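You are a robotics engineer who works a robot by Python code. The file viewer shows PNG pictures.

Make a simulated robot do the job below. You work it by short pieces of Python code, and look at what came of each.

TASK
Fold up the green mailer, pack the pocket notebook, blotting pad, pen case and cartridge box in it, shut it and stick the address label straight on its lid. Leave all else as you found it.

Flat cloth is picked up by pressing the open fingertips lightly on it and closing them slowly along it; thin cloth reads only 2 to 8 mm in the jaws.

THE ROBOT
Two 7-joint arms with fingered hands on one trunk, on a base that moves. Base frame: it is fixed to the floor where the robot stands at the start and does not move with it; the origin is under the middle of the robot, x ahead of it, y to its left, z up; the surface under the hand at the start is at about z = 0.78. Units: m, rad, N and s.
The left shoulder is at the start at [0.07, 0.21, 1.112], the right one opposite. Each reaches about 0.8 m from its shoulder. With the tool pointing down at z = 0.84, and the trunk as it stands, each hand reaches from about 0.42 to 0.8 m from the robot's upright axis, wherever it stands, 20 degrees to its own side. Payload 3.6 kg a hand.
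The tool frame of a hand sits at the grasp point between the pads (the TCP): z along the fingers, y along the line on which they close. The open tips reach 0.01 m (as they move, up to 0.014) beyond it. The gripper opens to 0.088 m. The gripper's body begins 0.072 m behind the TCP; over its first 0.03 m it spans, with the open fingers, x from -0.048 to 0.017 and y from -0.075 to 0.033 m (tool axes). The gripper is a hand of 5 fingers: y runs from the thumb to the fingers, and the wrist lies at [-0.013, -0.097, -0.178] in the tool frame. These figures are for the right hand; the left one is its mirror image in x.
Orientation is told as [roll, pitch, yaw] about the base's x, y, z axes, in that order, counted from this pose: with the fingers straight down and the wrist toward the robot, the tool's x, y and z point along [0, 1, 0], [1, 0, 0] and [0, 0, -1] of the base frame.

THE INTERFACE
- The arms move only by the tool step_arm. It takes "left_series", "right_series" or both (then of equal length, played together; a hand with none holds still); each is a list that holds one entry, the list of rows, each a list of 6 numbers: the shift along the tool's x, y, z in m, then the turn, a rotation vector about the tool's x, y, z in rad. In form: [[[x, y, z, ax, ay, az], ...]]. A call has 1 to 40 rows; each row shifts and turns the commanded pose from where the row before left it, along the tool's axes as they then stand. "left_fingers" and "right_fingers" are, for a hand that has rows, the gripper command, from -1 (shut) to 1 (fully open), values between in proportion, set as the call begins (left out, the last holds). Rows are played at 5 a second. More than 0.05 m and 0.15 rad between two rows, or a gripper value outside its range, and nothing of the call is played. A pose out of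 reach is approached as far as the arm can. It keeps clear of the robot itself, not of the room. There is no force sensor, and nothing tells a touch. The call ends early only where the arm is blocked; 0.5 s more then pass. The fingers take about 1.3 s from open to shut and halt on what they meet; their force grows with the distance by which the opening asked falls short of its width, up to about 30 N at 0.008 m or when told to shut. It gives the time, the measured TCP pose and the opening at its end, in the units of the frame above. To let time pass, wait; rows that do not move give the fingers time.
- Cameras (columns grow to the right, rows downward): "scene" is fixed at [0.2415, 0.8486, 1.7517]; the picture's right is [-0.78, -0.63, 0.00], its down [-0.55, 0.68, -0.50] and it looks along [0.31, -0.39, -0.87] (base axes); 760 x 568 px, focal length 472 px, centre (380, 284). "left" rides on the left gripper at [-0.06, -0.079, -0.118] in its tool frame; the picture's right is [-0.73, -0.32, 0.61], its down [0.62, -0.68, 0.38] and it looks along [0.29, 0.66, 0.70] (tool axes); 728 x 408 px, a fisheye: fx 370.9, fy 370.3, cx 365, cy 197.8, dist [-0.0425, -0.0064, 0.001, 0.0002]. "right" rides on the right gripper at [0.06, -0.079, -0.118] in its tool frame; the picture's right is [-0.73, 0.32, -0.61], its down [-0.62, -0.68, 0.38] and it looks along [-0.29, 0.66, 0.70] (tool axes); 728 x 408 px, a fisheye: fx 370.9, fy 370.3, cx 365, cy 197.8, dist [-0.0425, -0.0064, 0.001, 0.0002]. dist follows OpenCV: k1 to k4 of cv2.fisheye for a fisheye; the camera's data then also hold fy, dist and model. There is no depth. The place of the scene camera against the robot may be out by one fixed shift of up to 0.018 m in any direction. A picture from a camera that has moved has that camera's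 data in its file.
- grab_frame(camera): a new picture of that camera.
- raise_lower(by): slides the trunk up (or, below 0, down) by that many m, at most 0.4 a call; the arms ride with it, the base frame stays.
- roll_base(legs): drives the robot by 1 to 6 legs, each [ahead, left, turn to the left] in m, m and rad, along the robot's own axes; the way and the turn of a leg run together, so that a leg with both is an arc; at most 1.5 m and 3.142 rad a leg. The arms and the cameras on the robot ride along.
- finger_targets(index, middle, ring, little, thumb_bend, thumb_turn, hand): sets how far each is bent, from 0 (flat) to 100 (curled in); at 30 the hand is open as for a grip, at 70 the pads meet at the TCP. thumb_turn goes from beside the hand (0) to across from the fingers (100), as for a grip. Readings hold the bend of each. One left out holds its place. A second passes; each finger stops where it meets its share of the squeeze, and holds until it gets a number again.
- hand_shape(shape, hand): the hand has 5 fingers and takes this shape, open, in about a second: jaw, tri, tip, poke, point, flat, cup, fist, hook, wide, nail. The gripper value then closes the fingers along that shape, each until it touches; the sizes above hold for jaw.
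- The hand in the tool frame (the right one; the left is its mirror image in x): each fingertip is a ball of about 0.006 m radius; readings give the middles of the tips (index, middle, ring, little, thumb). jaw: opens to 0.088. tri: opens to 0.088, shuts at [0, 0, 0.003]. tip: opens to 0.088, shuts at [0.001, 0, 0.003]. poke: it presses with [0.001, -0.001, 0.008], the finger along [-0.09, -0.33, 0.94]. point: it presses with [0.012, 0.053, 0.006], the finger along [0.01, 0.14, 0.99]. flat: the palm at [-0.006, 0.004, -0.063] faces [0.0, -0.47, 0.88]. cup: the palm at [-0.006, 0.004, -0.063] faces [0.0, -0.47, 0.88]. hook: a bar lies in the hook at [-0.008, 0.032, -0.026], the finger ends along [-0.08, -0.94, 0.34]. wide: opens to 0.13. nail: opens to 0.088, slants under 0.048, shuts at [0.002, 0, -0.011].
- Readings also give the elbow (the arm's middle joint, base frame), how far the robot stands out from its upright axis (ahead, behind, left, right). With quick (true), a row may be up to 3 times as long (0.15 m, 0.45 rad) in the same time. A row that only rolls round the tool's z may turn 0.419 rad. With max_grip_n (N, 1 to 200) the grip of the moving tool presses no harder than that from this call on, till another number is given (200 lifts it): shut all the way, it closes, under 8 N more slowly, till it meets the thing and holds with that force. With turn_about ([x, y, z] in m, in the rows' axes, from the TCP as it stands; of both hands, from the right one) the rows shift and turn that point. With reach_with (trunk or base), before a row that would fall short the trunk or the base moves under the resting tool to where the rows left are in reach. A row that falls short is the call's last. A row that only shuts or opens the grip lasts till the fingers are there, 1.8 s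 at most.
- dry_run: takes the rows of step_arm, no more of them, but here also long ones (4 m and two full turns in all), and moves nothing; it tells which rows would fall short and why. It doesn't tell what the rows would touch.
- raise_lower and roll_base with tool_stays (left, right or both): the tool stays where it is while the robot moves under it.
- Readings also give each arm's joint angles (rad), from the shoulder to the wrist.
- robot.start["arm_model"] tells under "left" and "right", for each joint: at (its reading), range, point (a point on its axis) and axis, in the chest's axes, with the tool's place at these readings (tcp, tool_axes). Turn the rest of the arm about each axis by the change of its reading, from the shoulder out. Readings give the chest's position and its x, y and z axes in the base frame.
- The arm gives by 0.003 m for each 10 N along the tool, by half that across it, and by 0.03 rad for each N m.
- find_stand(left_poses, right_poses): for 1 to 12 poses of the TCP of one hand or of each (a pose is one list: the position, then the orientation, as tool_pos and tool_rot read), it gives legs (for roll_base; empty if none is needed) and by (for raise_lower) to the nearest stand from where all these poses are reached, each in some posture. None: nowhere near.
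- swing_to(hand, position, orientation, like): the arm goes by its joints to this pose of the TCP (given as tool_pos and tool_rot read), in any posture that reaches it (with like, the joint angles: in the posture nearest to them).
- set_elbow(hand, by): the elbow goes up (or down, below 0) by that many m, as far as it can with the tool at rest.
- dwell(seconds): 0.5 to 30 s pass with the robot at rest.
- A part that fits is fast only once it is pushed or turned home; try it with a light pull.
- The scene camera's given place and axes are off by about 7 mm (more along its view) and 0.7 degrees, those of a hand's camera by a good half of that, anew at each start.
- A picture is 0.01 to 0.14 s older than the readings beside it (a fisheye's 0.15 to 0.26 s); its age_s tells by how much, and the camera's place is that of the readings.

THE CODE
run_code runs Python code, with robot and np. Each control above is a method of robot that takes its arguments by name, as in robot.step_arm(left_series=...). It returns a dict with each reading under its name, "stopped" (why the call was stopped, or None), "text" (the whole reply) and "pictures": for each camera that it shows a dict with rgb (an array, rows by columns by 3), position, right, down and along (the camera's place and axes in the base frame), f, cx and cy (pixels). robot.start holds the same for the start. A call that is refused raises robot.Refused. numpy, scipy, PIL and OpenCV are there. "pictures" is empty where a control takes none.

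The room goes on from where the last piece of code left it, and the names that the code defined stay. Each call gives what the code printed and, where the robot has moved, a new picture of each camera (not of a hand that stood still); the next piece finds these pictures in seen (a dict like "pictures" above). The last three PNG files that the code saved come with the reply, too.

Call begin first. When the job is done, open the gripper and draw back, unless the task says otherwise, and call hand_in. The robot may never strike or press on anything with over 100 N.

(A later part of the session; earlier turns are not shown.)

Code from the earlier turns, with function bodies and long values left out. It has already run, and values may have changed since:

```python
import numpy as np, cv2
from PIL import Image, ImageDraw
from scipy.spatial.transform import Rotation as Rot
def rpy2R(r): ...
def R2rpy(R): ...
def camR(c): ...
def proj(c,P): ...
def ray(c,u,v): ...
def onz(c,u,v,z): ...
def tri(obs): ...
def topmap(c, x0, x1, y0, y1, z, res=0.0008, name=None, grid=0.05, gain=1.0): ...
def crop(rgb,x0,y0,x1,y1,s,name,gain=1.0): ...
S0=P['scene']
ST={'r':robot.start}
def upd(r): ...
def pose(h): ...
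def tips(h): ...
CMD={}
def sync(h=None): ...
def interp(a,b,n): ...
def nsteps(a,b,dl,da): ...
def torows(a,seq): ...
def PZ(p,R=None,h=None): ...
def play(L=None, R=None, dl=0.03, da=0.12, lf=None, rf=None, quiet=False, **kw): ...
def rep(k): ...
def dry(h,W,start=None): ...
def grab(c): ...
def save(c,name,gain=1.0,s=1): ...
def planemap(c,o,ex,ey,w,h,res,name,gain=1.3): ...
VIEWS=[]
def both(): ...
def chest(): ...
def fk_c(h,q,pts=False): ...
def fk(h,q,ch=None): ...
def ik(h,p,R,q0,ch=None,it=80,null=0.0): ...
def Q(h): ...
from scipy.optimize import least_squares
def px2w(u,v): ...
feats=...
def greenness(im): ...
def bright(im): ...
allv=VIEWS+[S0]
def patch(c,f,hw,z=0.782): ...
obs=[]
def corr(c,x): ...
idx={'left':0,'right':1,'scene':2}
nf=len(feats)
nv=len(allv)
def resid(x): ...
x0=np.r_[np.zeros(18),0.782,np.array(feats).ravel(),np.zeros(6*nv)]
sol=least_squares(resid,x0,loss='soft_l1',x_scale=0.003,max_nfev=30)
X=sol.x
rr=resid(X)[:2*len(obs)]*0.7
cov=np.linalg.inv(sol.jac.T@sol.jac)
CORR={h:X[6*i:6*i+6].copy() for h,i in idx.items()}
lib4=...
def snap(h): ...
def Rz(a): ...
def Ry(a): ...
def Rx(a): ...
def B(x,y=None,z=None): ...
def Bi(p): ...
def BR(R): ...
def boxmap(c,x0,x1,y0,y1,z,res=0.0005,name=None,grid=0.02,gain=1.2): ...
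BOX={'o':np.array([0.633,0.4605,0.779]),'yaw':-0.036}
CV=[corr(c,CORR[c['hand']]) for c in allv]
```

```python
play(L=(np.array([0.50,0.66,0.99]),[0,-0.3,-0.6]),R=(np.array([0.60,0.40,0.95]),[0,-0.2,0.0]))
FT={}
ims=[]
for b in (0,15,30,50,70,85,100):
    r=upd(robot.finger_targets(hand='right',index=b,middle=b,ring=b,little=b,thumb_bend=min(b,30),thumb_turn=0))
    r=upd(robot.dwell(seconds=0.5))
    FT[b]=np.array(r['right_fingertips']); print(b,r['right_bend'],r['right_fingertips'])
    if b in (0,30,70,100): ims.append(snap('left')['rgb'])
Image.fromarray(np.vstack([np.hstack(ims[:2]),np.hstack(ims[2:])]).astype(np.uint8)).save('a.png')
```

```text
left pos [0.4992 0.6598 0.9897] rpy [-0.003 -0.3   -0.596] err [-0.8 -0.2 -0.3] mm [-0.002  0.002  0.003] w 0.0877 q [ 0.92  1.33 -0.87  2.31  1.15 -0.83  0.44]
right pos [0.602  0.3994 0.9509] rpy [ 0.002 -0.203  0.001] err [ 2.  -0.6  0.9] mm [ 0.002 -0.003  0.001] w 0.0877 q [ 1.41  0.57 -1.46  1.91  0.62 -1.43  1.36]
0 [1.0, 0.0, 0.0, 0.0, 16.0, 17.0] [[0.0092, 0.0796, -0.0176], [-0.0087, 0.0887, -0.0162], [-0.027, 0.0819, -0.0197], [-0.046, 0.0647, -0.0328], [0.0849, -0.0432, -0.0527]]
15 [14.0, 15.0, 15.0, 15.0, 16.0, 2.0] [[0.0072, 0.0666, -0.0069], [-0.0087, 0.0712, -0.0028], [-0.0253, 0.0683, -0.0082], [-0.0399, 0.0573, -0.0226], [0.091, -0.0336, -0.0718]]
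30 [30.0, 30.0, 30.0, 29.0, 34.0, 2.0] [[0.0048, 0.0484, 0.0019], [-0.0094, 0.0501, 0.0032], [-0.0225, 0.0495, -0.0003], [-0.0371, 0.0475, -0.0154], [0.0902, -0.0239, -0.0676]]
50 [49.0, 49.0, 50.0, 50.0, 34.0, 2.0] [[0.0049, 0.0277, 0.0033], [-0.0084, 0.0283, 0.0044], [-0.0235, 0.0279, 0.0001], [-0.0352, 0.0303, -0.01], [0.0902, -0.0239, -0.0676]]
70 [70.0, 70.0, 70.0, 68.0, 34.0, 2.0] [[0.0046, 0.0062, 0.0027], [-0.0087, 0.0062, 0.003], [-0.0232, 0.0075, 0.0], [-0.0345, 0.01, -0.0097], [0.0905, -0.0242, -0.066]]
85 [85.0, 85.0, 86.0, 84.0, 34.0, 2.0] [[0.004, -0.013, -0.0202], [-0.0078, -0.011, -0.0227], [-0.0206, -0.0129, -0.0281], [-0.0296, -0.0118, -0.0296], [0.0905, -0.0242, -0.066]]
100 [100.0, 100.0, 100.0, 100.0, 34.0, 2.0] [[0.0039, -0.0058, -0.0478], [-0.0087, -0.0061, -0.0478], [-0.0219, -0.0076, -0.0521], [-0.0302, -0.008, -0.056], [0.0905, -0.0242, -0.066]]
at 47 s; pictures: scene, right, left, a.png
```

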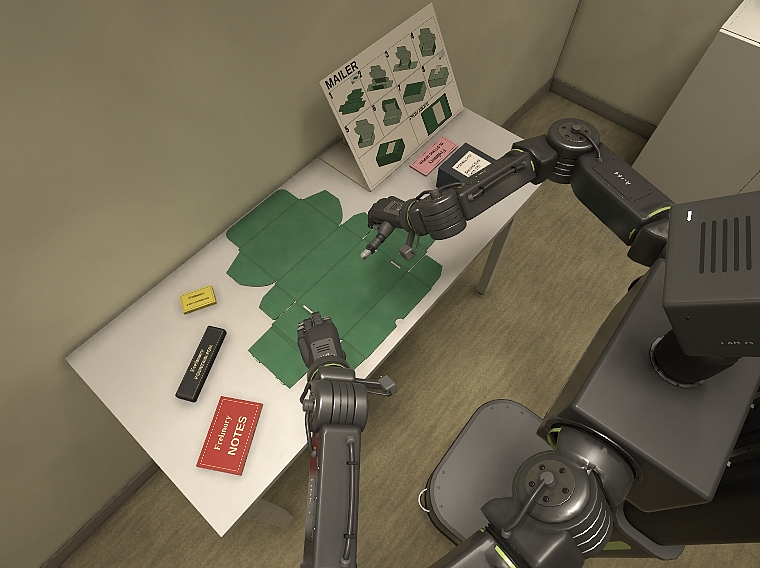

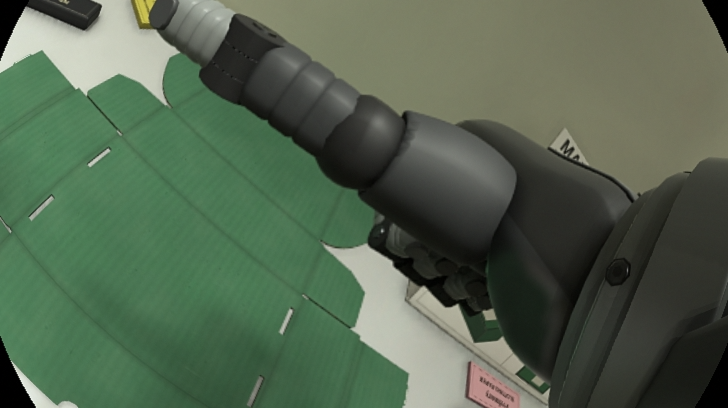

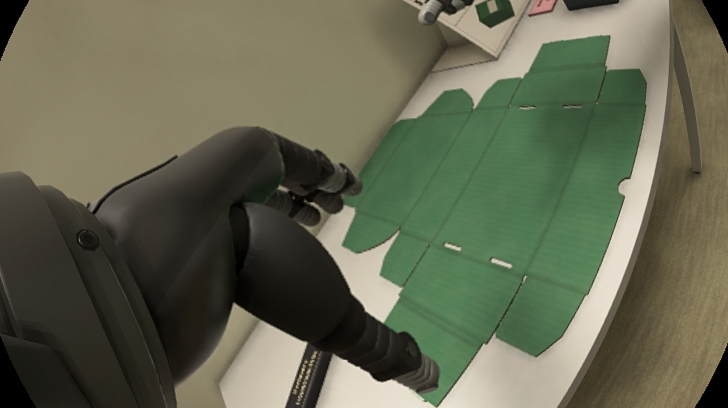

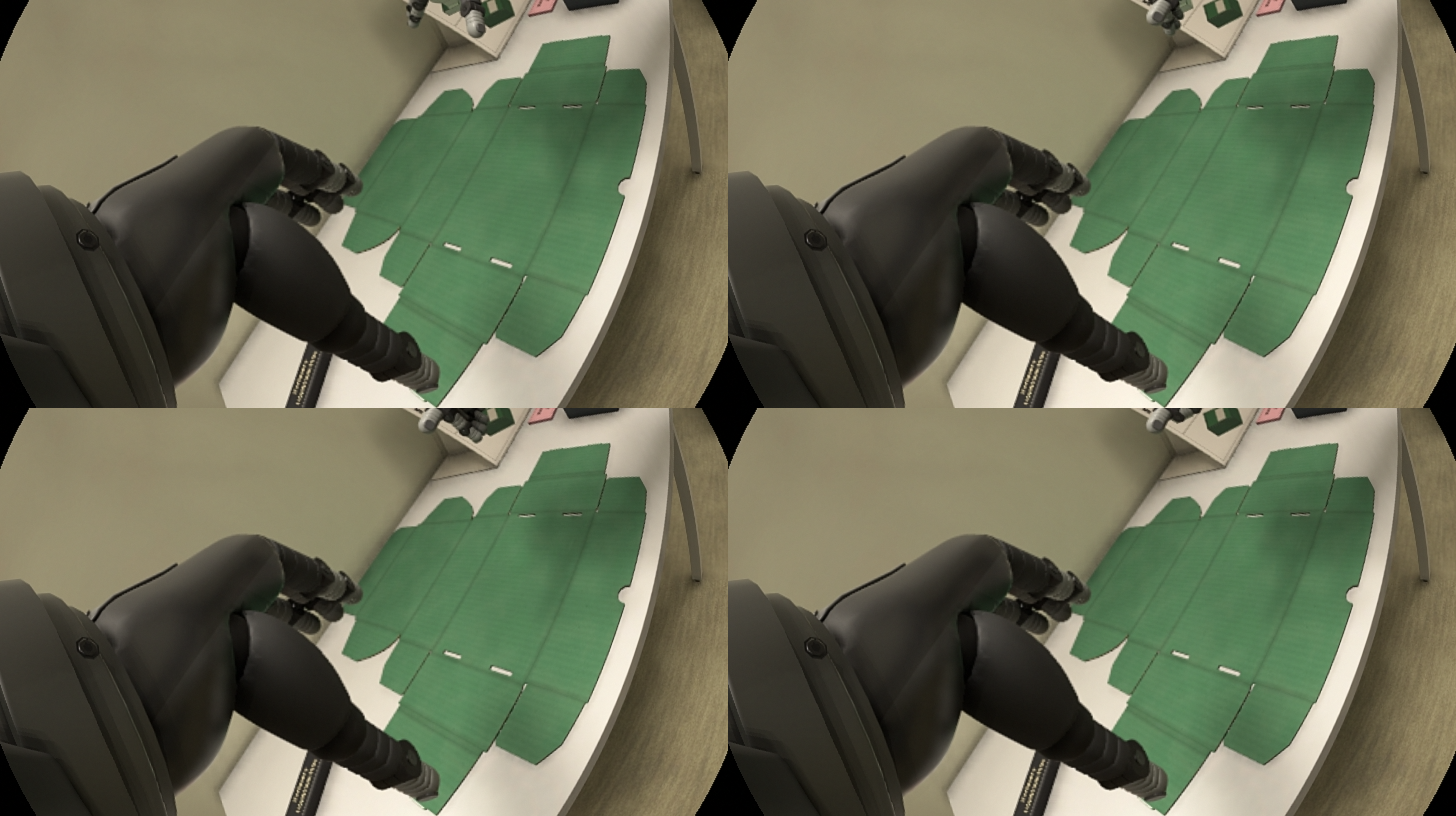

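```python
upd(robot.hand_shape(shape='jaw',hand='right'))
play(L=(np.array([0.55,0.68,0.90]),[0,-0.7,-1.1]),R=(np.array([0.60,0.44,0.86]),[0,0,0.0]))
def sideview(c,h,name=None,res=0.0004,x=0.0,gain=2.0):
    p,R=pose(h)
    o=p+R@np.array([x,0.12,-0.16]); im=planemap(c,o,-R[:,1],R[:,2],0.24,0.2,res,None,gain)
    I=Image.fromarray(im); d=ImageDraw.Draw(I,'RGBA')
    for k in range(-12,13,2):
        u=(0.12-k/100)/res; d.line([(u,0),(u,I.height)],fill=(0,0,255,50)); d.text((u,0),str(k),fill=(255,0,0,255))
    for k in range(-16,5,2):
        v=(0.16+k/100)/res; d.line([(0,v),(I.width,v)],fill=(0,0,255,50)); d.text((0,v),str(k),fill=(255,0,0,255))
    return np.array(I)
c=snap('left'); Image.fromarray(sideview(c,'right')).save('a.png')
```

```text
left pos [0.5502 0.6809 0.9003] rpy [-0.009 -0.698 -1.094] err [0.2 0.9 0.3] mm [-0.001  0.007  0.   ] w 0.0877 q [ 0.5   1.11 -0.65  1.7   2.44 -0.73 -1.37]
right pos [0.6016 0.4402 0.8613] rpy [0.001 0.    0.002] err [1.6 0.2 1.3] mm [0.001 0.    0.002] w 0.0874 q [ 1.57  0.38 -1.82  1.66  0.87 -1.2   1.5 ]
at 49 s; pictures: scene, right, left, a.png
```

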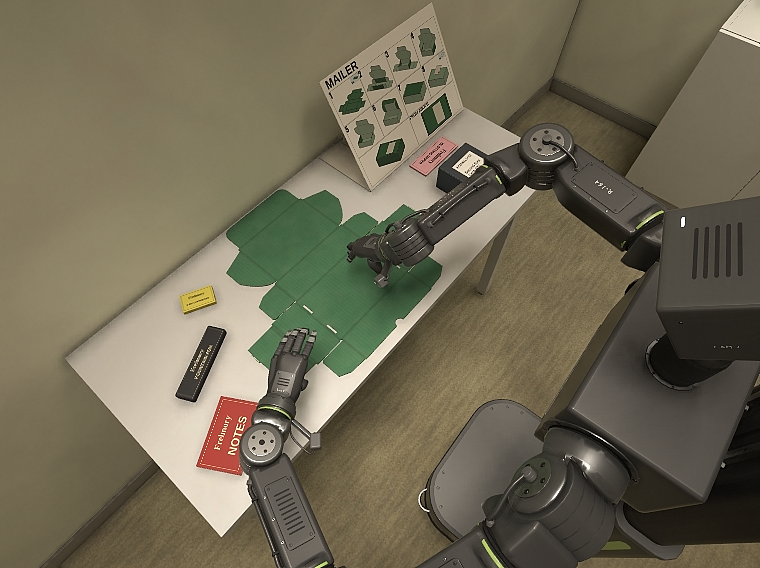

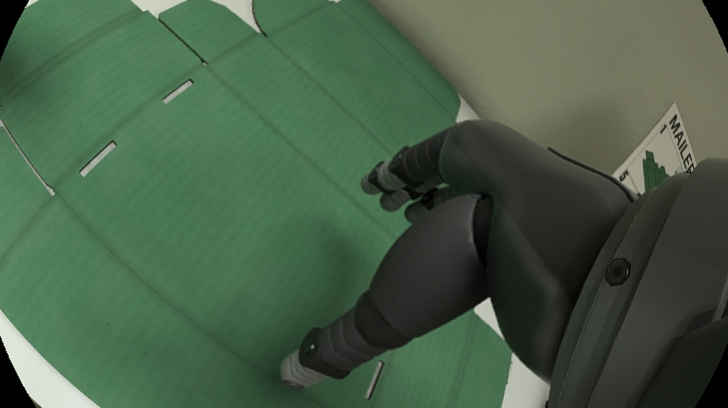

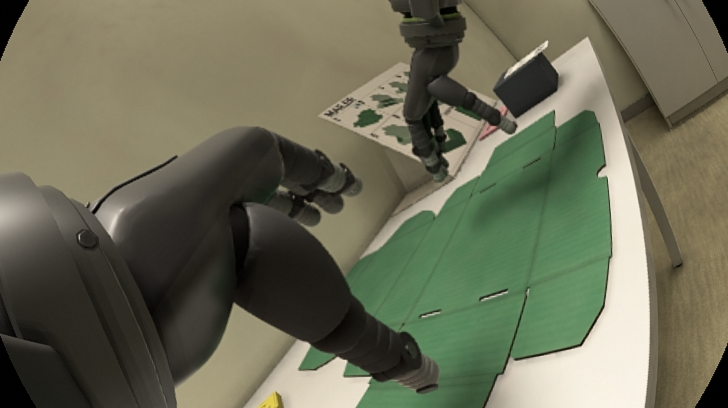

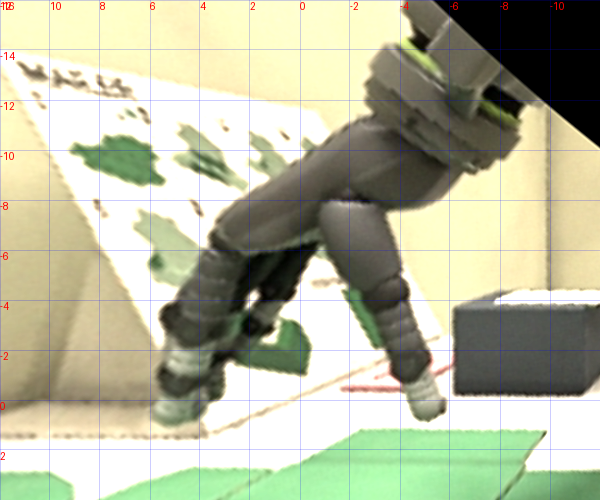

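```python
def grip(h,v,n=1,**kw):
    return upd(robot.step_arm(**{h+'_series':[[[0.]*6]*n],h+'_fingers':v},**kw))
def shape(h,s): return upd(robot.hand_shape(shape=s,hand=h))
def fing(h,**kw): return upd(robot.finger_targets(hand=h,**kw))
def wait(s=0.5): return upd(robot.dwell(seconds=s))
play(L=(np.array([0.56,0.61,0.88]),[0,-0.7,-1.1]))
ims=[]
def rec(tag):
    wait(); c=snap('left'); I=Image.fromarray(sideview(c,'right',gain=1.7,res=0.0005)); ImageDraw.Draw(I).text((30,20),tag,fill=(255,0,0)); ims.append(np.array(I)); print(tag,ST['r']['right_grip_width'],ST['r']['right_bend'],ST['r']['right_fingertips'])
grip('right',-1); rec('jaw shut')
shape('right','nail'); rec('nail open'); grip('right',-0.2); rec('nail -0.2'); grip('right',-1); rec('nail shut')
for s in ('poke','point','flat','hook','fist','wide','tip'):
    shape('right',s); rec(s)
grip('right',-1); rec('tip shut')
Image.fromarray(np.vstack([np.hstack(ims[i:i+3]) for i in (0,3)])).save('a.png')
Image.fromarray(np.vstack([np.hstack(ims[i:i+3]) for i in (6,9)])).save('b.png')
```

```text
left pos [0.5583 0.6108 0.8815] rpy [-0.005 -0.696 -1.093] err [-1.7  0.8  1.5] mm [0.002 0.005 0.004] w 0.0877 q [ 0.6   0.99 -0.78  1.76  2.24 -0.58 -1.21]
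jaw shut 0.0003 [62.0, 71.0, 71.0, 71.0, 70.0, 100.0] [[0.0054, 0.0153, 0.0045], [-0.0092, 0.0025, 0.0033], [-0.0225, 0.0035, 0.0008], [-0.0364, 0.0038, -0.0107], [0.0007, -0.0019, 0.002]]
nail open 0.0815 [31.0, 93.0, 94.0, 95.0, 34.0, 98.0] [[-0.0004, 0.0482, 0.0021], [-0.0071, -0.0029, -0.0401], [-0.0209, -0.0073, -0.0455], [-0.03, -0.0084, -0.0499], [0.0004, -0.0513, 0.0009]]
nail -0.2 0.0345 [63.0, 93.0, 95.0, 96.0, 43.0, 100.0] [[0.0011, 0.0226, -0.01], [-0.0071, -0.0029, -0.0401], [-0.0208, -0.0063, -0.046], [-0.0305, -0.0077, -0.0516], [0.0008, -0.0244, -0.011]]
nail shut 0.0 [77.0, 97.0, 98.0, 99.0, 55.0, 100.0] [[0.0041, 0.0022, -0.011], [-0.0076, -0.0029, -0.0451], [-0.0216, -0.0065, -0.0515], [-0.0302, -0.0077, -0.0557], [0.0018, -0.0048, -0.0125]]
poke 0.0 [71.0, 93.0, 95.0, 96.0, 100.0, 100.0] [[0.0019, 0.0015, 0.0026], [-0.0085, -0.0034, -0.0388], [-0.0206, -0.006, -0.0455], [-0.0312, -0.0067, -0.0525], [0.0039, -0.003, -0.0346]]
point 0.0 [29.0, 100.0, 100.0, 100.0, 98.0, 86.0] [[0.0109, 0.0497, 0.0016], [-0.0075, -0.0069, -0.0488], [-0.0215, -0.0075, -0.0517], [-0.0308, -0.0081, -0.0561], [0.0144, 0.0262, -0.0227]]
flat 0.0 [0.0, 0.0, 0.0, 0.0, 32.0, 0.0] [[0.01, 0.0799, -0.0188], [-0.0077, 0.0899, -0.0169], [-0.0265, 0.0818, -0.0199], [-0.0465, 0.0626, -0.0298], [0.0353, 0.0491, -0.0402]]
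hook 0.0398 [60.0, 53.0, 58.0, 68.0, 75.0, 14.0] [[0.0064, 0.0287, -0.014], [-0.0088, 0.0309, -0.0094], [-0.0248, 0.0261, -0.013], [-0.0405, 0.0179, -0.025], [0.0426, 0.0402, -0.0345]]
fist 0.0001 [100.0, 99.0, 100.0, 100.0, 86.0, 83.0] [[0.0043, -0.0049, -0.049], [-0.0075, -0.0057, -0.0482], [-0.0206, -0.0076, -0.0522], [-0.0313, -0.0087, -0.0551], [0.0168, 0.015, -0.0157]]
wide 0.1299 [13.0, 15.0, 12.0, 0.0, 0.0, 100.0] [[0.0052, 0.0706, -0.012], [-0.0085, 0.0707, -0.0115], [-0.0236, 0.0718, -0.0147], [-0.0388, 0.0662, -0.0324], [0.0032, -0.071, -0.0132]]
tip 0.0827 [31.0, 93.0, 95.0, 96.0, 30.0, 97.0] [[0.0002, 0.0487, 0.0018], [-0.0083, -0.0031, -0.0401], [-0.021, -0.0051, -0.0461], [-0.0314, -0.0072, -0.0514], [-0.0007, -0.0498, 0.0012]]
tip shut 0.0006 [81.0, 96.0, 99.0, 100.0, 83.0, 100.0] [[0.0061, -0.0215, -0.0114], [-0.008, 0.0013, -0.044], [-0.0215, -0.0065, -0.051], [-0.0298, -0.0076, -0.0558], [-0.002, 0.0136, -0.0069]]
at 80 s; pictures: scene, right, left, a.png, b.png
```

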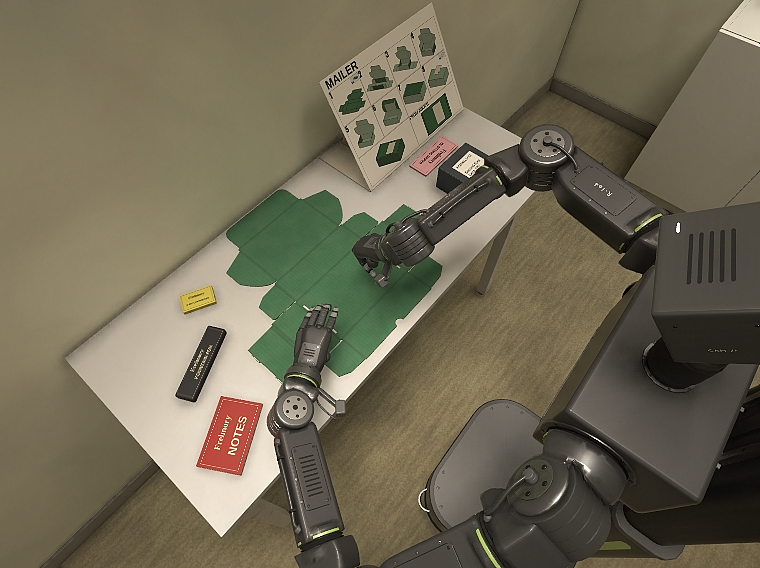

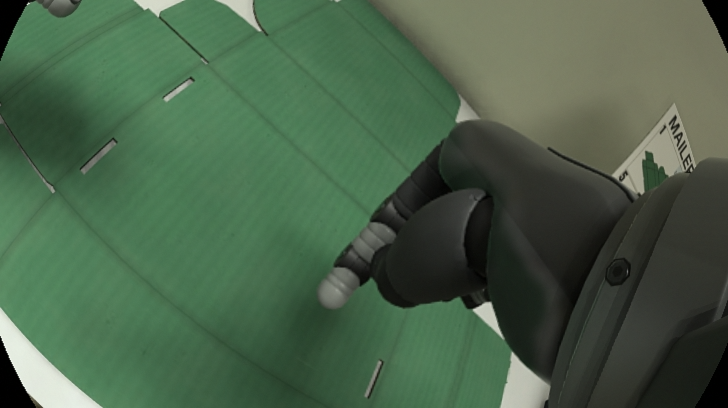

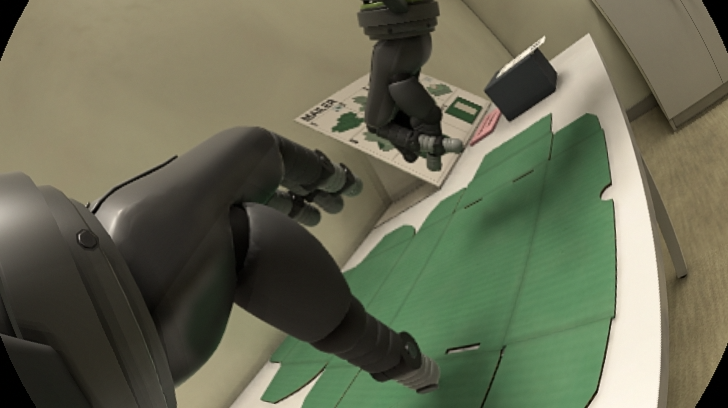

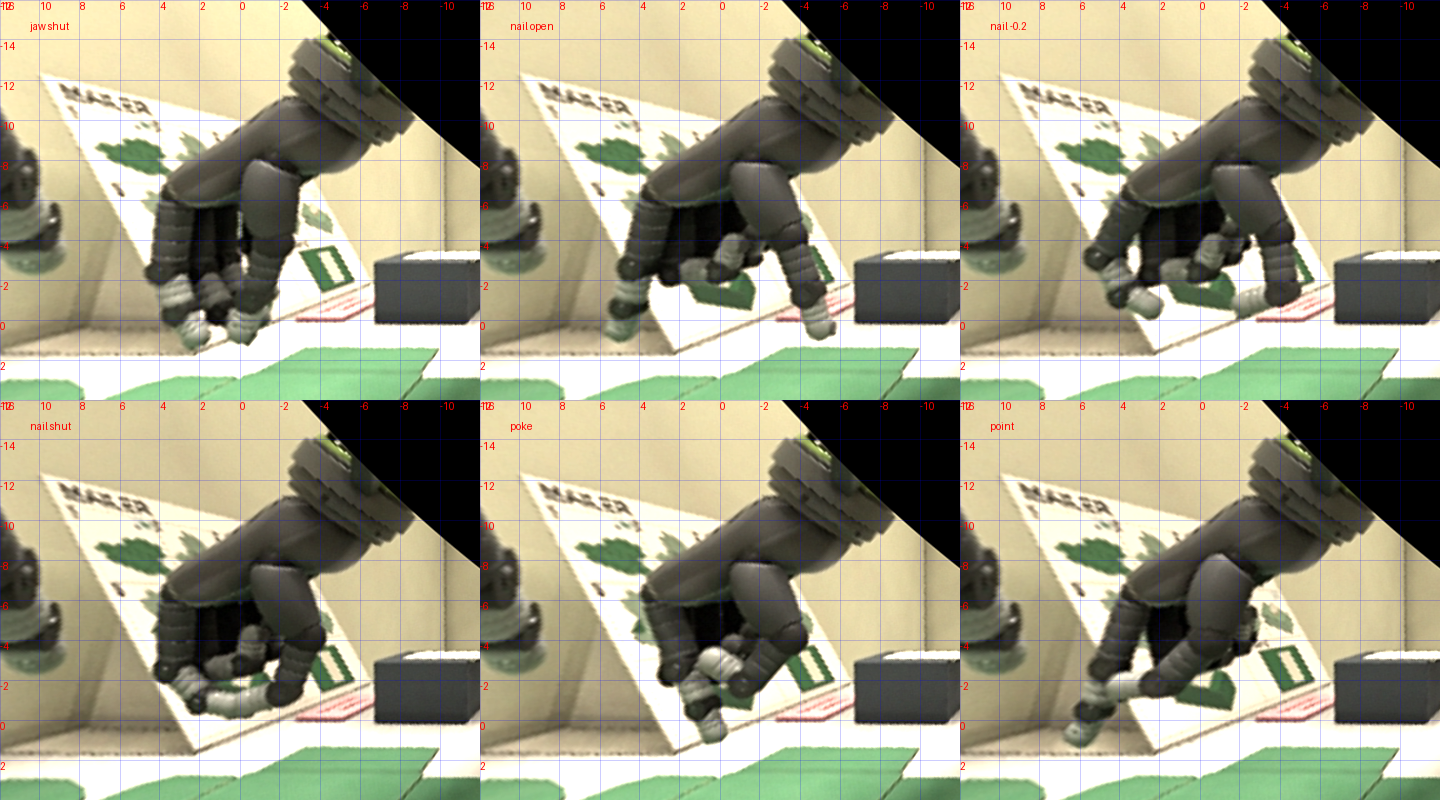

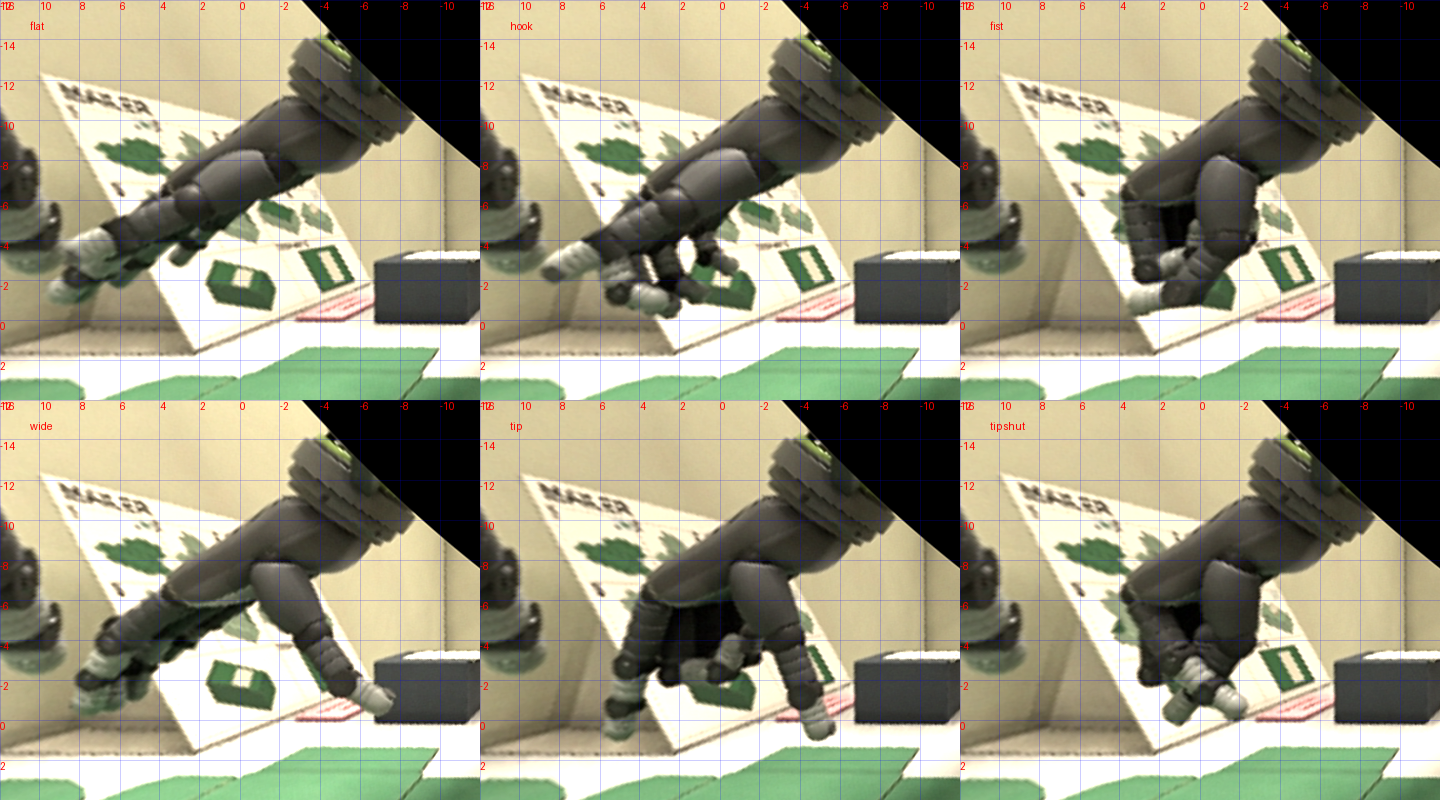

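```python
def at(pw,R,pt):
    R=np.asarray(R,float)
    if R.shape==(3,): R=rpy2R(R)
    return (np.asarray(pw,float)-R@np.asarray(pt,float),R)
def ft(h): return np.array(ST['r'][h+'_fingertips'])
shape('right','jaw')
play(R=(np.array([0.52,0.22,0.93]),[0,-0.2,0.3]))
shape('left','poke'); wait()
pk=ft('left')[0]; print(pk)
RL=rpy2R([0,0,-0.8])
play(L=at(B(0,0.03,0.04),RL,pk))
play(L=at(B(0,0.03,0.014),RL,pk))
for z in (0.012,0.010,0.008,0.006,0.004,0.002):
    play(L=at(B(0,0.03,z),RL,pk),quiet=True); 
    print(z,'tcp err',np.round((pose('left')[0]-CMD['left'][0])*1000,1),'tip',Bi(tips('left')[0])*1000,ft('left')[0]*1000)
```

```text
right pos [0.5189 0.2189 0.9291] rpy [-0.001 -0.2    0.299] err [-1.1 -1.1 -0.9] mm [-0.001 -0.    -0.001] w 0.0815 q [ 1.71  1.34 -1.83  2.25  0.88 -0.82  0.9 ]
[-0.0022  0.0008  0.0033]
left pos [0.6335 0.4938 0.8216] rpy [-0.003  0.003 -0.797] err [-1.6  1.2 -0.7] mm [0.    0.004 0.003] w 0.0 q [ 1.24  0.47 -1.44  1.38  1.2  -0.86  0.14]
left pos [0.6336 0.4925 0.7968] rpy [-0.003  0.003 -0.797] err [-1.5 -0.1  0.5] mm [0.    0.004 0.003] w 0.0 q [ 1.21  0.45 -1.44  1.36  1.18 -0.83  0.13]
0.012 tcp err [-0.8  0.1 -0.6] tip [-2.6653 31.0257 13.412 ] [-2.8 -1.2  1.3]
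0.01 tcp err [-1.4  2.  -0.7] tip [-3.3333 32.9029 11.312 ] [-2.8 -1.2  1.3]
0.008 tcp err [-0.4  0.9  0.2] tip [-4.2296 32.7119  9.2201] [-3.5 -3.2  2.3]
0.006 tcp err [-2.2 -1.1  3. ] tip [-3.636  31.4809 10.3031] [-1.3 -2.1  2. ]
0.004 tcp err [-2.2 -1.   5.1] tip [-3.6424 31.5779 10.4057] [-1.3 -2.1  2. ]
0.002 tcp err [-2.  -1.2  7. ] tip [-3.4335 31.3833 10.3031] [-1.3 -2.1  2. ]
at 93 s; pictures: scene, right, left
```

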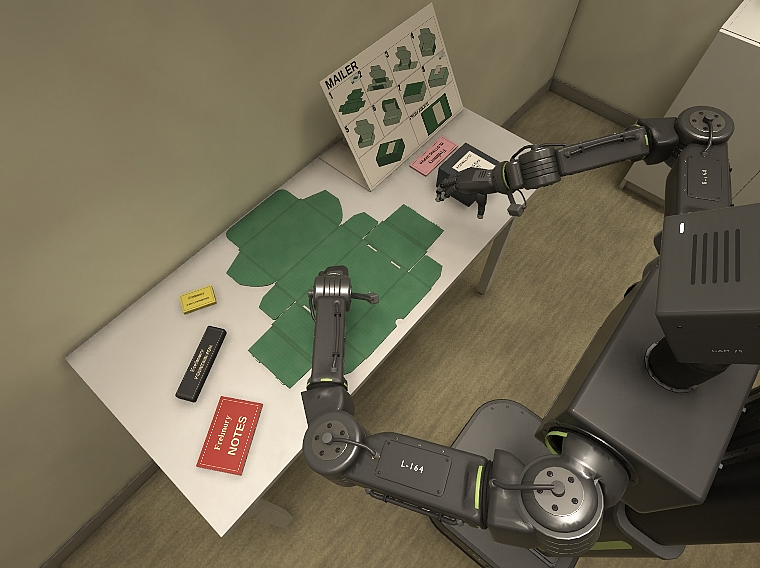

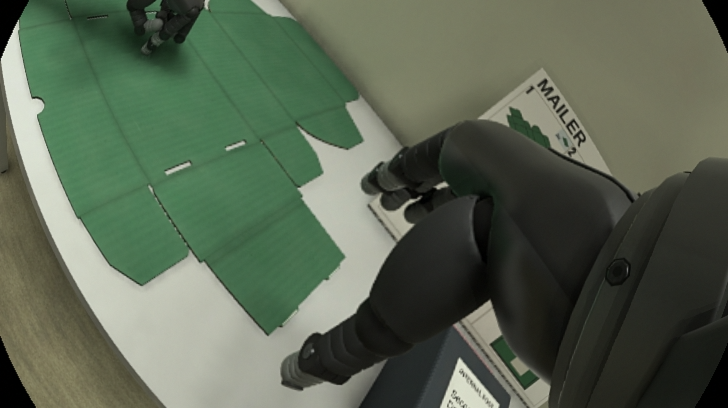

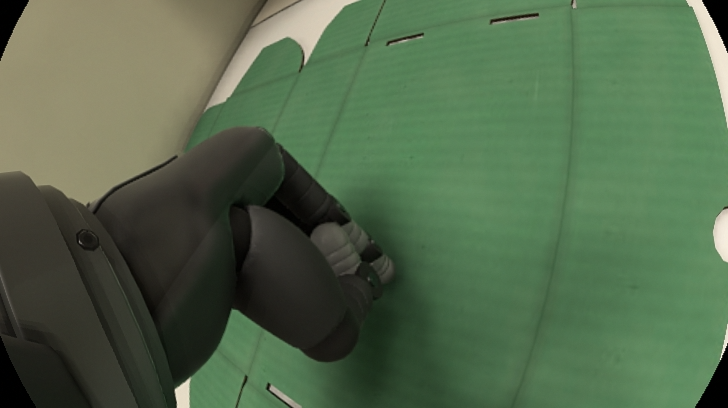

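```python
play(L=at(B(0,0.03,0.007),RL,pk))
def resid2(x): return np.r_[resid(x),(x[18]-0.7822)/0.0003]
sol=least_squares(resid2,X,loss='soft_l1',x_scale=0.003,max_nfev=30); X=sol.x
print(X[:18].reshape(3,6),X[18]); rr=resid(X)[:2*len(obs)]*0.7; print(np.median(np.abs(rr)))
CORR={h:X[6*i:6*i+6].copy() for h,i in idx.items()}
pts=X[19:19+2*nf].reshape(-1,2); print(pts[:4],pts[:4].mean(0))
d=(pts[0]+pts[1]-pts[2]-pts[3]); 
BOX={'o':np.r_[pts[:4].mean(0),0.782],'yaw':-np.arctan2(d[0],d[1])}; print(BOX)
c=snap('right'); print(proj(c,tips('left')[0])); crop(c,100,0,240,100,7,'a.png',1.5)
```

```text
left pos [0.6343 0.4939 0.7919] rpy [-0.004  0.    -0.799] err [-0.8  1.3  2.6] mm [-0.003  0.003  0.001] w 0.0 q [ 1.2   0.45 -1.44  1.34  1.19 -0.82  0.12]
[[ 0.0001 -0.0026 -0.0032  0.0061  0.003  -0.003 ]
 [ 0.0022 -0.     -0.0033  0.0001 -0.0097  0.0056]
 [ 0.0055 -0.0006  0.0014  0.0018  0.0008 -0.0057]] 0.7820848437843105
0.12695467177965725
[[0.6736 0.5709]
 [0.5984 0.5734]
 [0.6651 0.3475]
 [0.5902 0.3501]] [0.6318 0.4605]
{'o': array([0.6318, 0.4605, 0.782 ]), 'yaw': np.float64(-0.03715465441980107)}
[149.3176  51.7576]
at 98 s; pictures: scene, a.png
```

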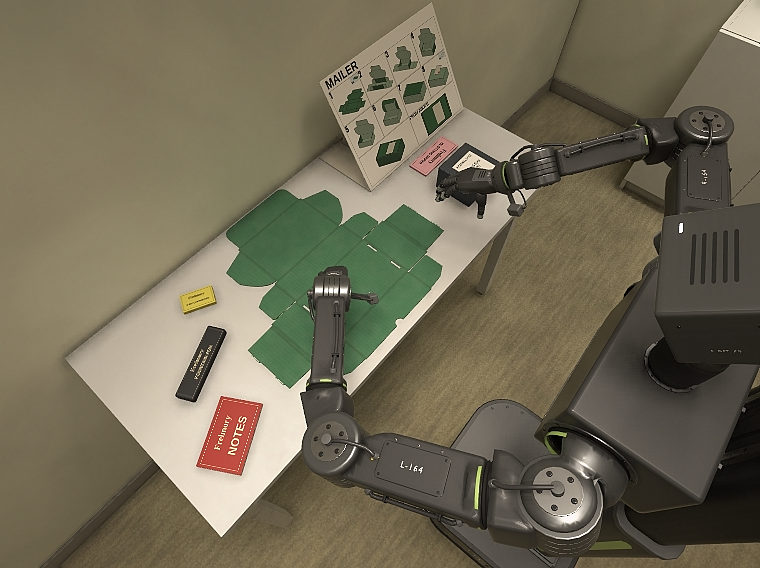

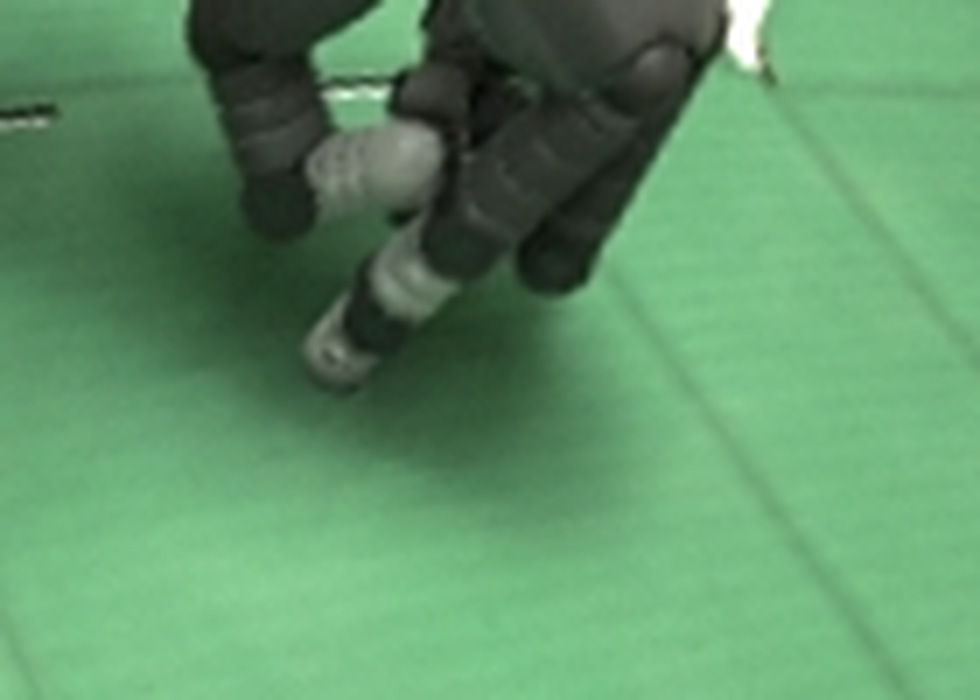

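```python
lib5=r'''
def _T(p,axis,deg):
    Rm=Rot.from_rotvec(np.array(axis,float)*np.radians(deg)).as_matrix(); T=np.eye(4); T[:3,:3]=Rm; p=np.array(p,float); T[:3,3]=p-Rm@p; return T
A0=dict(F=0,K=0,FL=0,FR=0,KL=0,KR=0,SL=0,SR=0,IL=0,IR=0,lid=0,WL=0,WR=0,T=0)
def frames(A):
    a=dict(A0); a.update(A); T={'floor':np.eye(4)}
    T['F']=_T([-71.3,0,0],[0,1,0],a['F']); T['K']=_T([71.3,0,0],[0,-1,0],a['K'])
    T['lid']=T['K']@_T([143.5,0,0],[0,-1,0],a['lid']); T['T']=T['lid']@_T([283.5,0,0],[0,-1,0],a['T'])
    for s,n in ((1,'L'),(-1,'R')):
        T['F'+n]=T['F']@_T([0,s*114.6,0],[s,0,0],a['F'+n]); T['K'+n]=T['K']@_T([0,s*114.6,0],[s,0,0],a['K'+n])
        T['S'+n]=_T([0,s*117.6,0],[s,0,0],a['S'+n]); T['s'+n]=T['S'+n]@_T([0,s*191.5,0],[s,0,0],a['I'+n]/2); T['I'+n]=T['s'+n]@_T([0,s*198.5,0],[s,0,0],a['I'+n]/2)
        T['W'+n]=T['lid']@_T([0,s*107,0],[s,0,0],a['W'+n])
    return T
POLY={'floor':[(-71.3,-117.6),(71.3,-117.6),(71.3,117.6),(-71.3,117.6)],
 'F':[(-71.3,-114.6),(-144,-114.6),(-144,-10.5),(-137,-8),(-133.5,0),(-137,8),(-144,10.5),(-144,114.6),(-71.3,114.6)],
 'K':[(71.3,-114.6),(143.5,-114.6),(143.5,114.6),(71.3,114.6)],
 'lid':[(143.5,-107),(283.5,-107),(283.5,107),(143.5,107)],
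 'T':[(283.5,-101.5),(333,-101.5),(343,-97),(349,-86),(349,86),(343,97),(333,101.5),(283.5,101.5)]}
for s,n in ((1,'L'),(-1,'R')):
    e=[(75,114.6),(75,177),(79,181.3),(127,181.3),(139.5,157),(142,114.6)]
    POLY['F'+n]=[(-x,s*y) for x,y in e]; POLY['K'+n]=[(x,s*y) for x,y in e]
    POLY['S'+n]=[(-72.8,s*117.6),(-72.8,s*191.5),(72.8,s*191.5),(72.8,s*117.6)]
    POLY['s'+n]=[(-68.5,s*191.5),(-68.5,s*198.5),(68.5,s*198.5),(68.5,s*191.5)]
    POLY['I'+n]=[(-68.5,s*198.5),(-65.7,s*269),(65.7,s*269),(68.5,s*198.5)]
    POLY['W'+n]=[(x,s*y) for x,y in [(146,107),(150,123),(162,141),(183,158),(205,170),(254,170),(276,107)]]
def bp(A,k,x,y,z=0):
    return (frames(A)[k]@np.array([x,y,z,1.]))[:3]/1000
def overlay(c,A,name=None,box=None,s=2,gain=1.3,keys=None,pts=()):
    T=frames(A); H,W=c['rgb'].shape[:2]; box=box or (0,0,W,H)
    a=np.clip(np.asarray(c['rgb'])*gain,0,255).astype(np.uint8)
    I=Image.fromarray(a).crop(box).resize((int((box[2]-box[0])*s),int((box[3]-box[1])*s)),Image.LANCZOS); d=ImageDraw.Draw(I,'RGBA')
    for k,pl in POLY.items():
        if keys is not None and k not in keys: continue
        pl=np.array(pl+[pl[0]],float); q=np.vstack([np.linspace(pl[i],pl[i+1],10) for i in range(len(pl)-1)])
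        Pw=B((np.c_[q,np.zeros(len(q)),np.ones(len(q))]@T[k].T)[:,:3]/1000); uv=(proj(c,Pw)+0.5-np.array(box[:2]))*s
        for i in range(len(uv)-1):
            if np.abs(uv[i:i+2]).max()<5000: d.line([tuple(uv[i]),tuple(uv[i+1])],fill=(255,0,255,170) if k!='floor' else (255,255,0,170))
    for p in pts:
        u=(proj(c,p)+0.5-np.array(box[:2]))*s; d.ellipse([u[0]-3,u[1]-3,u[0]+3,u[1]+3],outline=(255,0,0,255))
    if name: I.save(name)
    return I
def solveang(c,A,key,panel,xy,uv,rng=(-30,200)):
    best=[]
    for a in np.arange(rng[0],rng[1],0.5):
        a2=dict(A); a2[key]=a; best.append((np.linalg.norm(proj(c,B(bp(a2,panel,*xy)))-np.array(uv)),a))
    return min(best)
'''
open('lib5.py','w').write(lib5); exec(lib5)
shape('right','nail'); grip('right',-0.2); wait(); print(ft('right'),ST['r']['right_bend'])
fing('right',index=0); wait(); print(ft('right'),ST['r']['right_bend'])
c=snap('right'); save(c,'a.png',1.6,2)
```

```text
[[ 0.0018  0.0233 -0.0113]
 [-0.008  -0.0027 -0.0388]
 [-0.0204 -0.0064 -0.046 ]
 [-0.0309 -0.0074 -0.0518]
 [ 0.0012 -0.0237 -0.0113]] [63.0, 93.0, 95.0, 96.0, 42.0, 100.0]
[[ 0.0087  0.0734 -0.0148]
 [-0.008  -0.0027 -0.0388]
 [-0.0204 -0.0064 -0.046 ]
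 [-0.0309 -0.0074 -0.0518]
 [ 0.     -0.0237 -0.0116]] [10.0, 93.0, 95.0, 96.0, 40.0, 100.0]
at 106 s; pictures: scene, a.png
```

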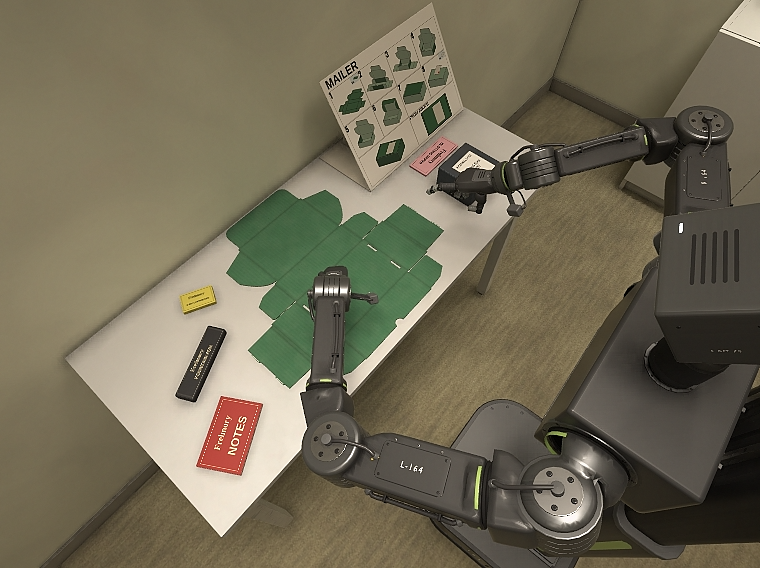

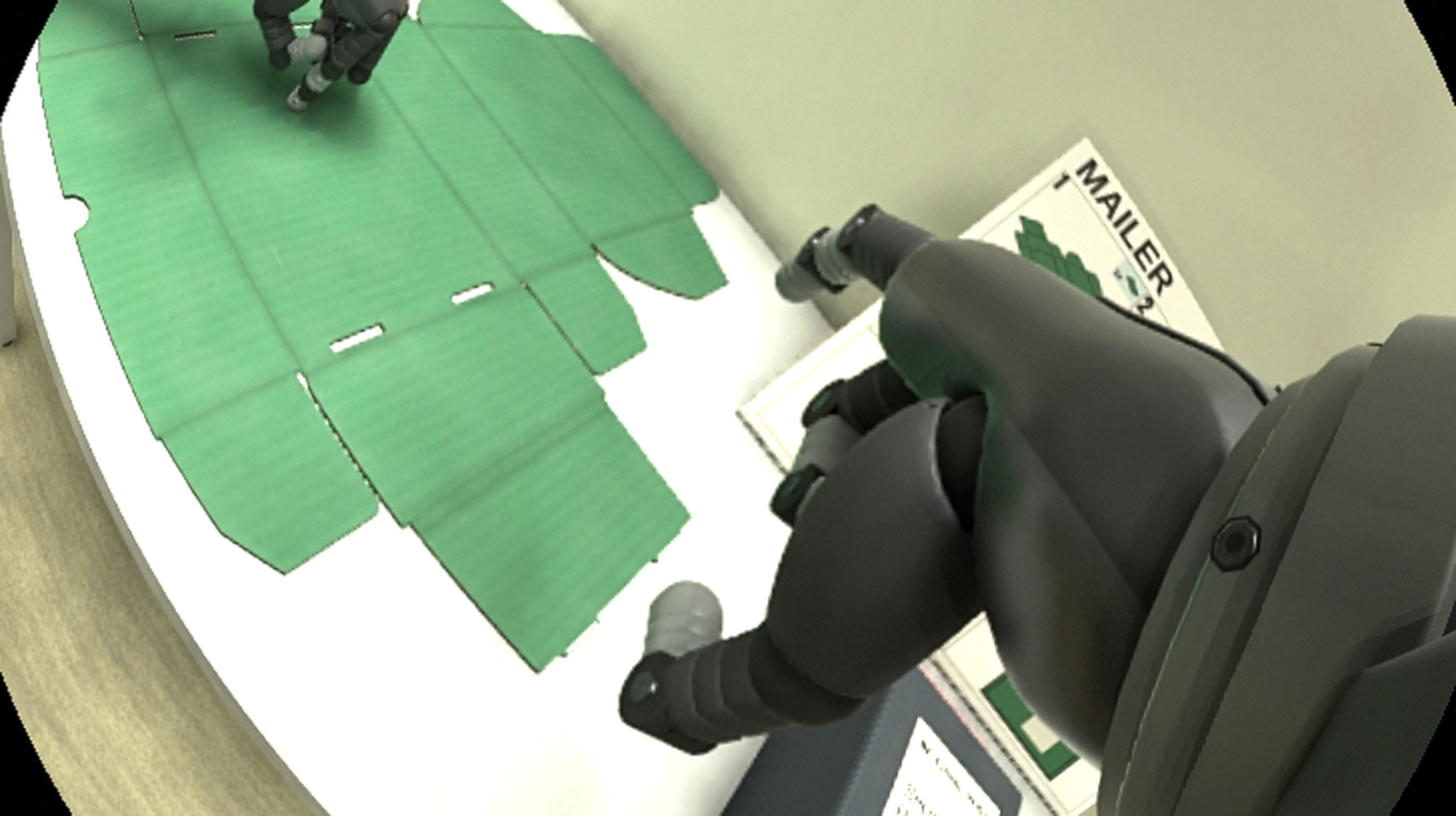

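```python
fing('right',index=0,middle=0,ring=0,little=0); wait()
th=np.array([0.0005,-0.0237,-0.0114])
# left: pin further back
play(L=[at(B(0,0.03,0.02),RL,pk),at(B(0.03,0.04,0.02),RL,pk),at(B(0.03,0.04,0.004),RL,pk)],dl=0.015)
RR=BR(rpy2R([0,-0.05,0.15]))
play(R=[at(B(-0.160,-0.075,0.06),RR,th),at(B(-0.160,-0.075,0.015),RR,th)])
print(ft('right'))
for z in (0.009,0.007,0.005,0.004):
    play(R=at(B(-0.160,-0.075,z),RR,th),quiet=True); 
    print(z,'tcp err',np.round((pose('right')[0]-CMD['right'][0])*1000,1),'tip',Bi(tips('right')[4])*1000,ft('right')[4]*1000)
```

```text
left pos [0.665  0.5006 0.7919] rpy [-0.004 -0.001 -0.797] err [ 0.7 -0.9  2.6] mm [-0.004  0.002  0.003] w 0.0 q [ 1.21  0.39 -1.4   1.17  1.28 -0.82 -0.04]
right pos [0.4943 0.3945 0.7859] rpy [ 0.003 -0.048  0.112] err [ 1.   0.8 -0.9] mm [ 0.003  0.002 -0.001] w 0.0903 q [ 1.41  0.62 -1.93  2.1   0.48 -1.25  1.69]
[[ 0.0101  0.0807 -0.0199]
 [-0.0097  0.089  -0.0158]
 [-0.0269  0.0826 -0.0202]
 [-0.0451  0.0647 -0.0306]
 [ 0.     -0.0237 -0.0116]]
0.009 tcp err [ 2.2 -0.9  0. ] tip [-157.6633  -76.3531    9.2494] [  0.  -23.7 -11.6]
0.007 tcp err [ 1.  -1.1  0.5] tip [-158.855   -76.5975    7.7494] [  0.  -23.7 -11.6]
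0.005 tcp err [ 1.5 -0.2  0.7] tip [-158.3888  -75.6796    5.9494] [  0.  -23.7 -11.6]
0.004 tcp err [ 1.3 -1.   0.3] tip [-158.5589  -76.4864    4.5494] [  0.  -23.7 -11.6]
at 116 s; pictures: scene, right, left
```

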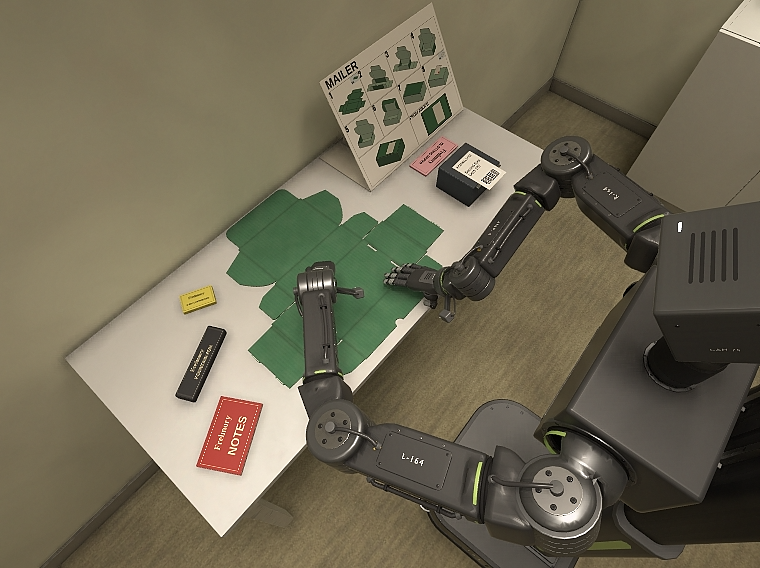

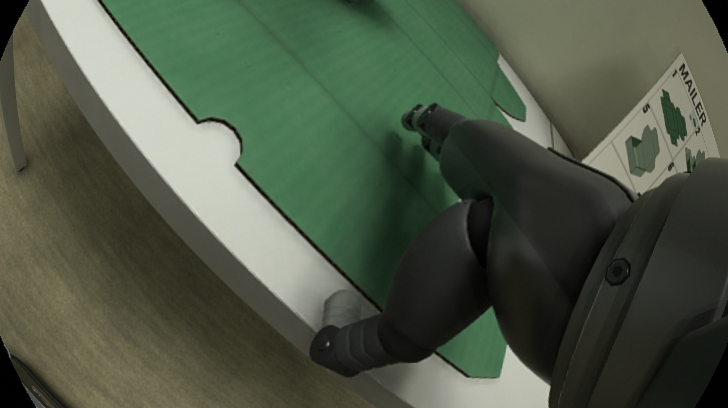

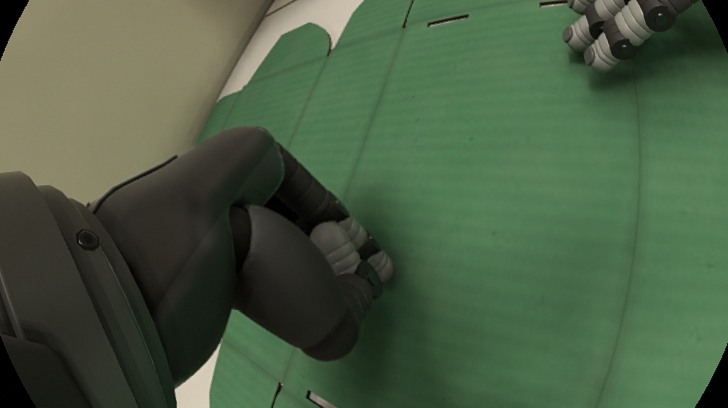

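```python
def st(h,i,tag=''):
    print(tag,h,'err',np.round((pose(h)[0]-CMD[h][0])*1000,1),'tip',np.round(Bi(tips(h)[i])*1000,1),'ft',np.round(ft(h)[i]*1000,1))
for z in (0.003,0.002):
    play(R=at(B(-0.160,-0.075,z),RR,th),quiet=True); st('right',4,z)
ims=[]
for x in (-0.153,-0.148,-0.143,-0.138):
    play(R=at(B(x,-0.075,0.002),RR,th),quiet=True,dl=0.003); st('right',4,x); ims.append(snap('right')['rgb'][150:408,150:520])
I=Image.fromarray(np.clip(np.vstack([np.hstack(ims[:2]),np.hstack(ims[2:])])*1.5,0,255).astype(np.uint8)); I.resize((I.width*2,I.height*2),Image.LANCZOS).save('a.png')
```

```text
0.003 right err [0.8 0.9 0.6] tip [-159.1  -74.6    3.9] ft [  0.  -23.7 -11.6]
0.002 right err [0.7 1.  1.6] tip [-159.2  -74.5    3.9] ft [  0.  -23.7 -11.6]
-0.153 right err [0.7 1.3 2.1] tip [-153.4  -74.6    4.3] ft [ -0.3 -24.9 -11.6]
-0.148 right err [1.4 1.8 2. ] tip [-149.4  -74.6    5.3] ft [ -0.5 -26.6 -12.7]
-0.143 right err [ 0.6 -0.1  1.7] tip [-145.3  -75.1    4.3] ft [  0.8 -26.6 -12.1]
-0.138 right err [ 0.4 -0.   2. ] tip [-141.4  -75.4    4.7] ft [  0.6 -27.6 -12.2]
at 122 s; pictures: scene, right, a.png
```

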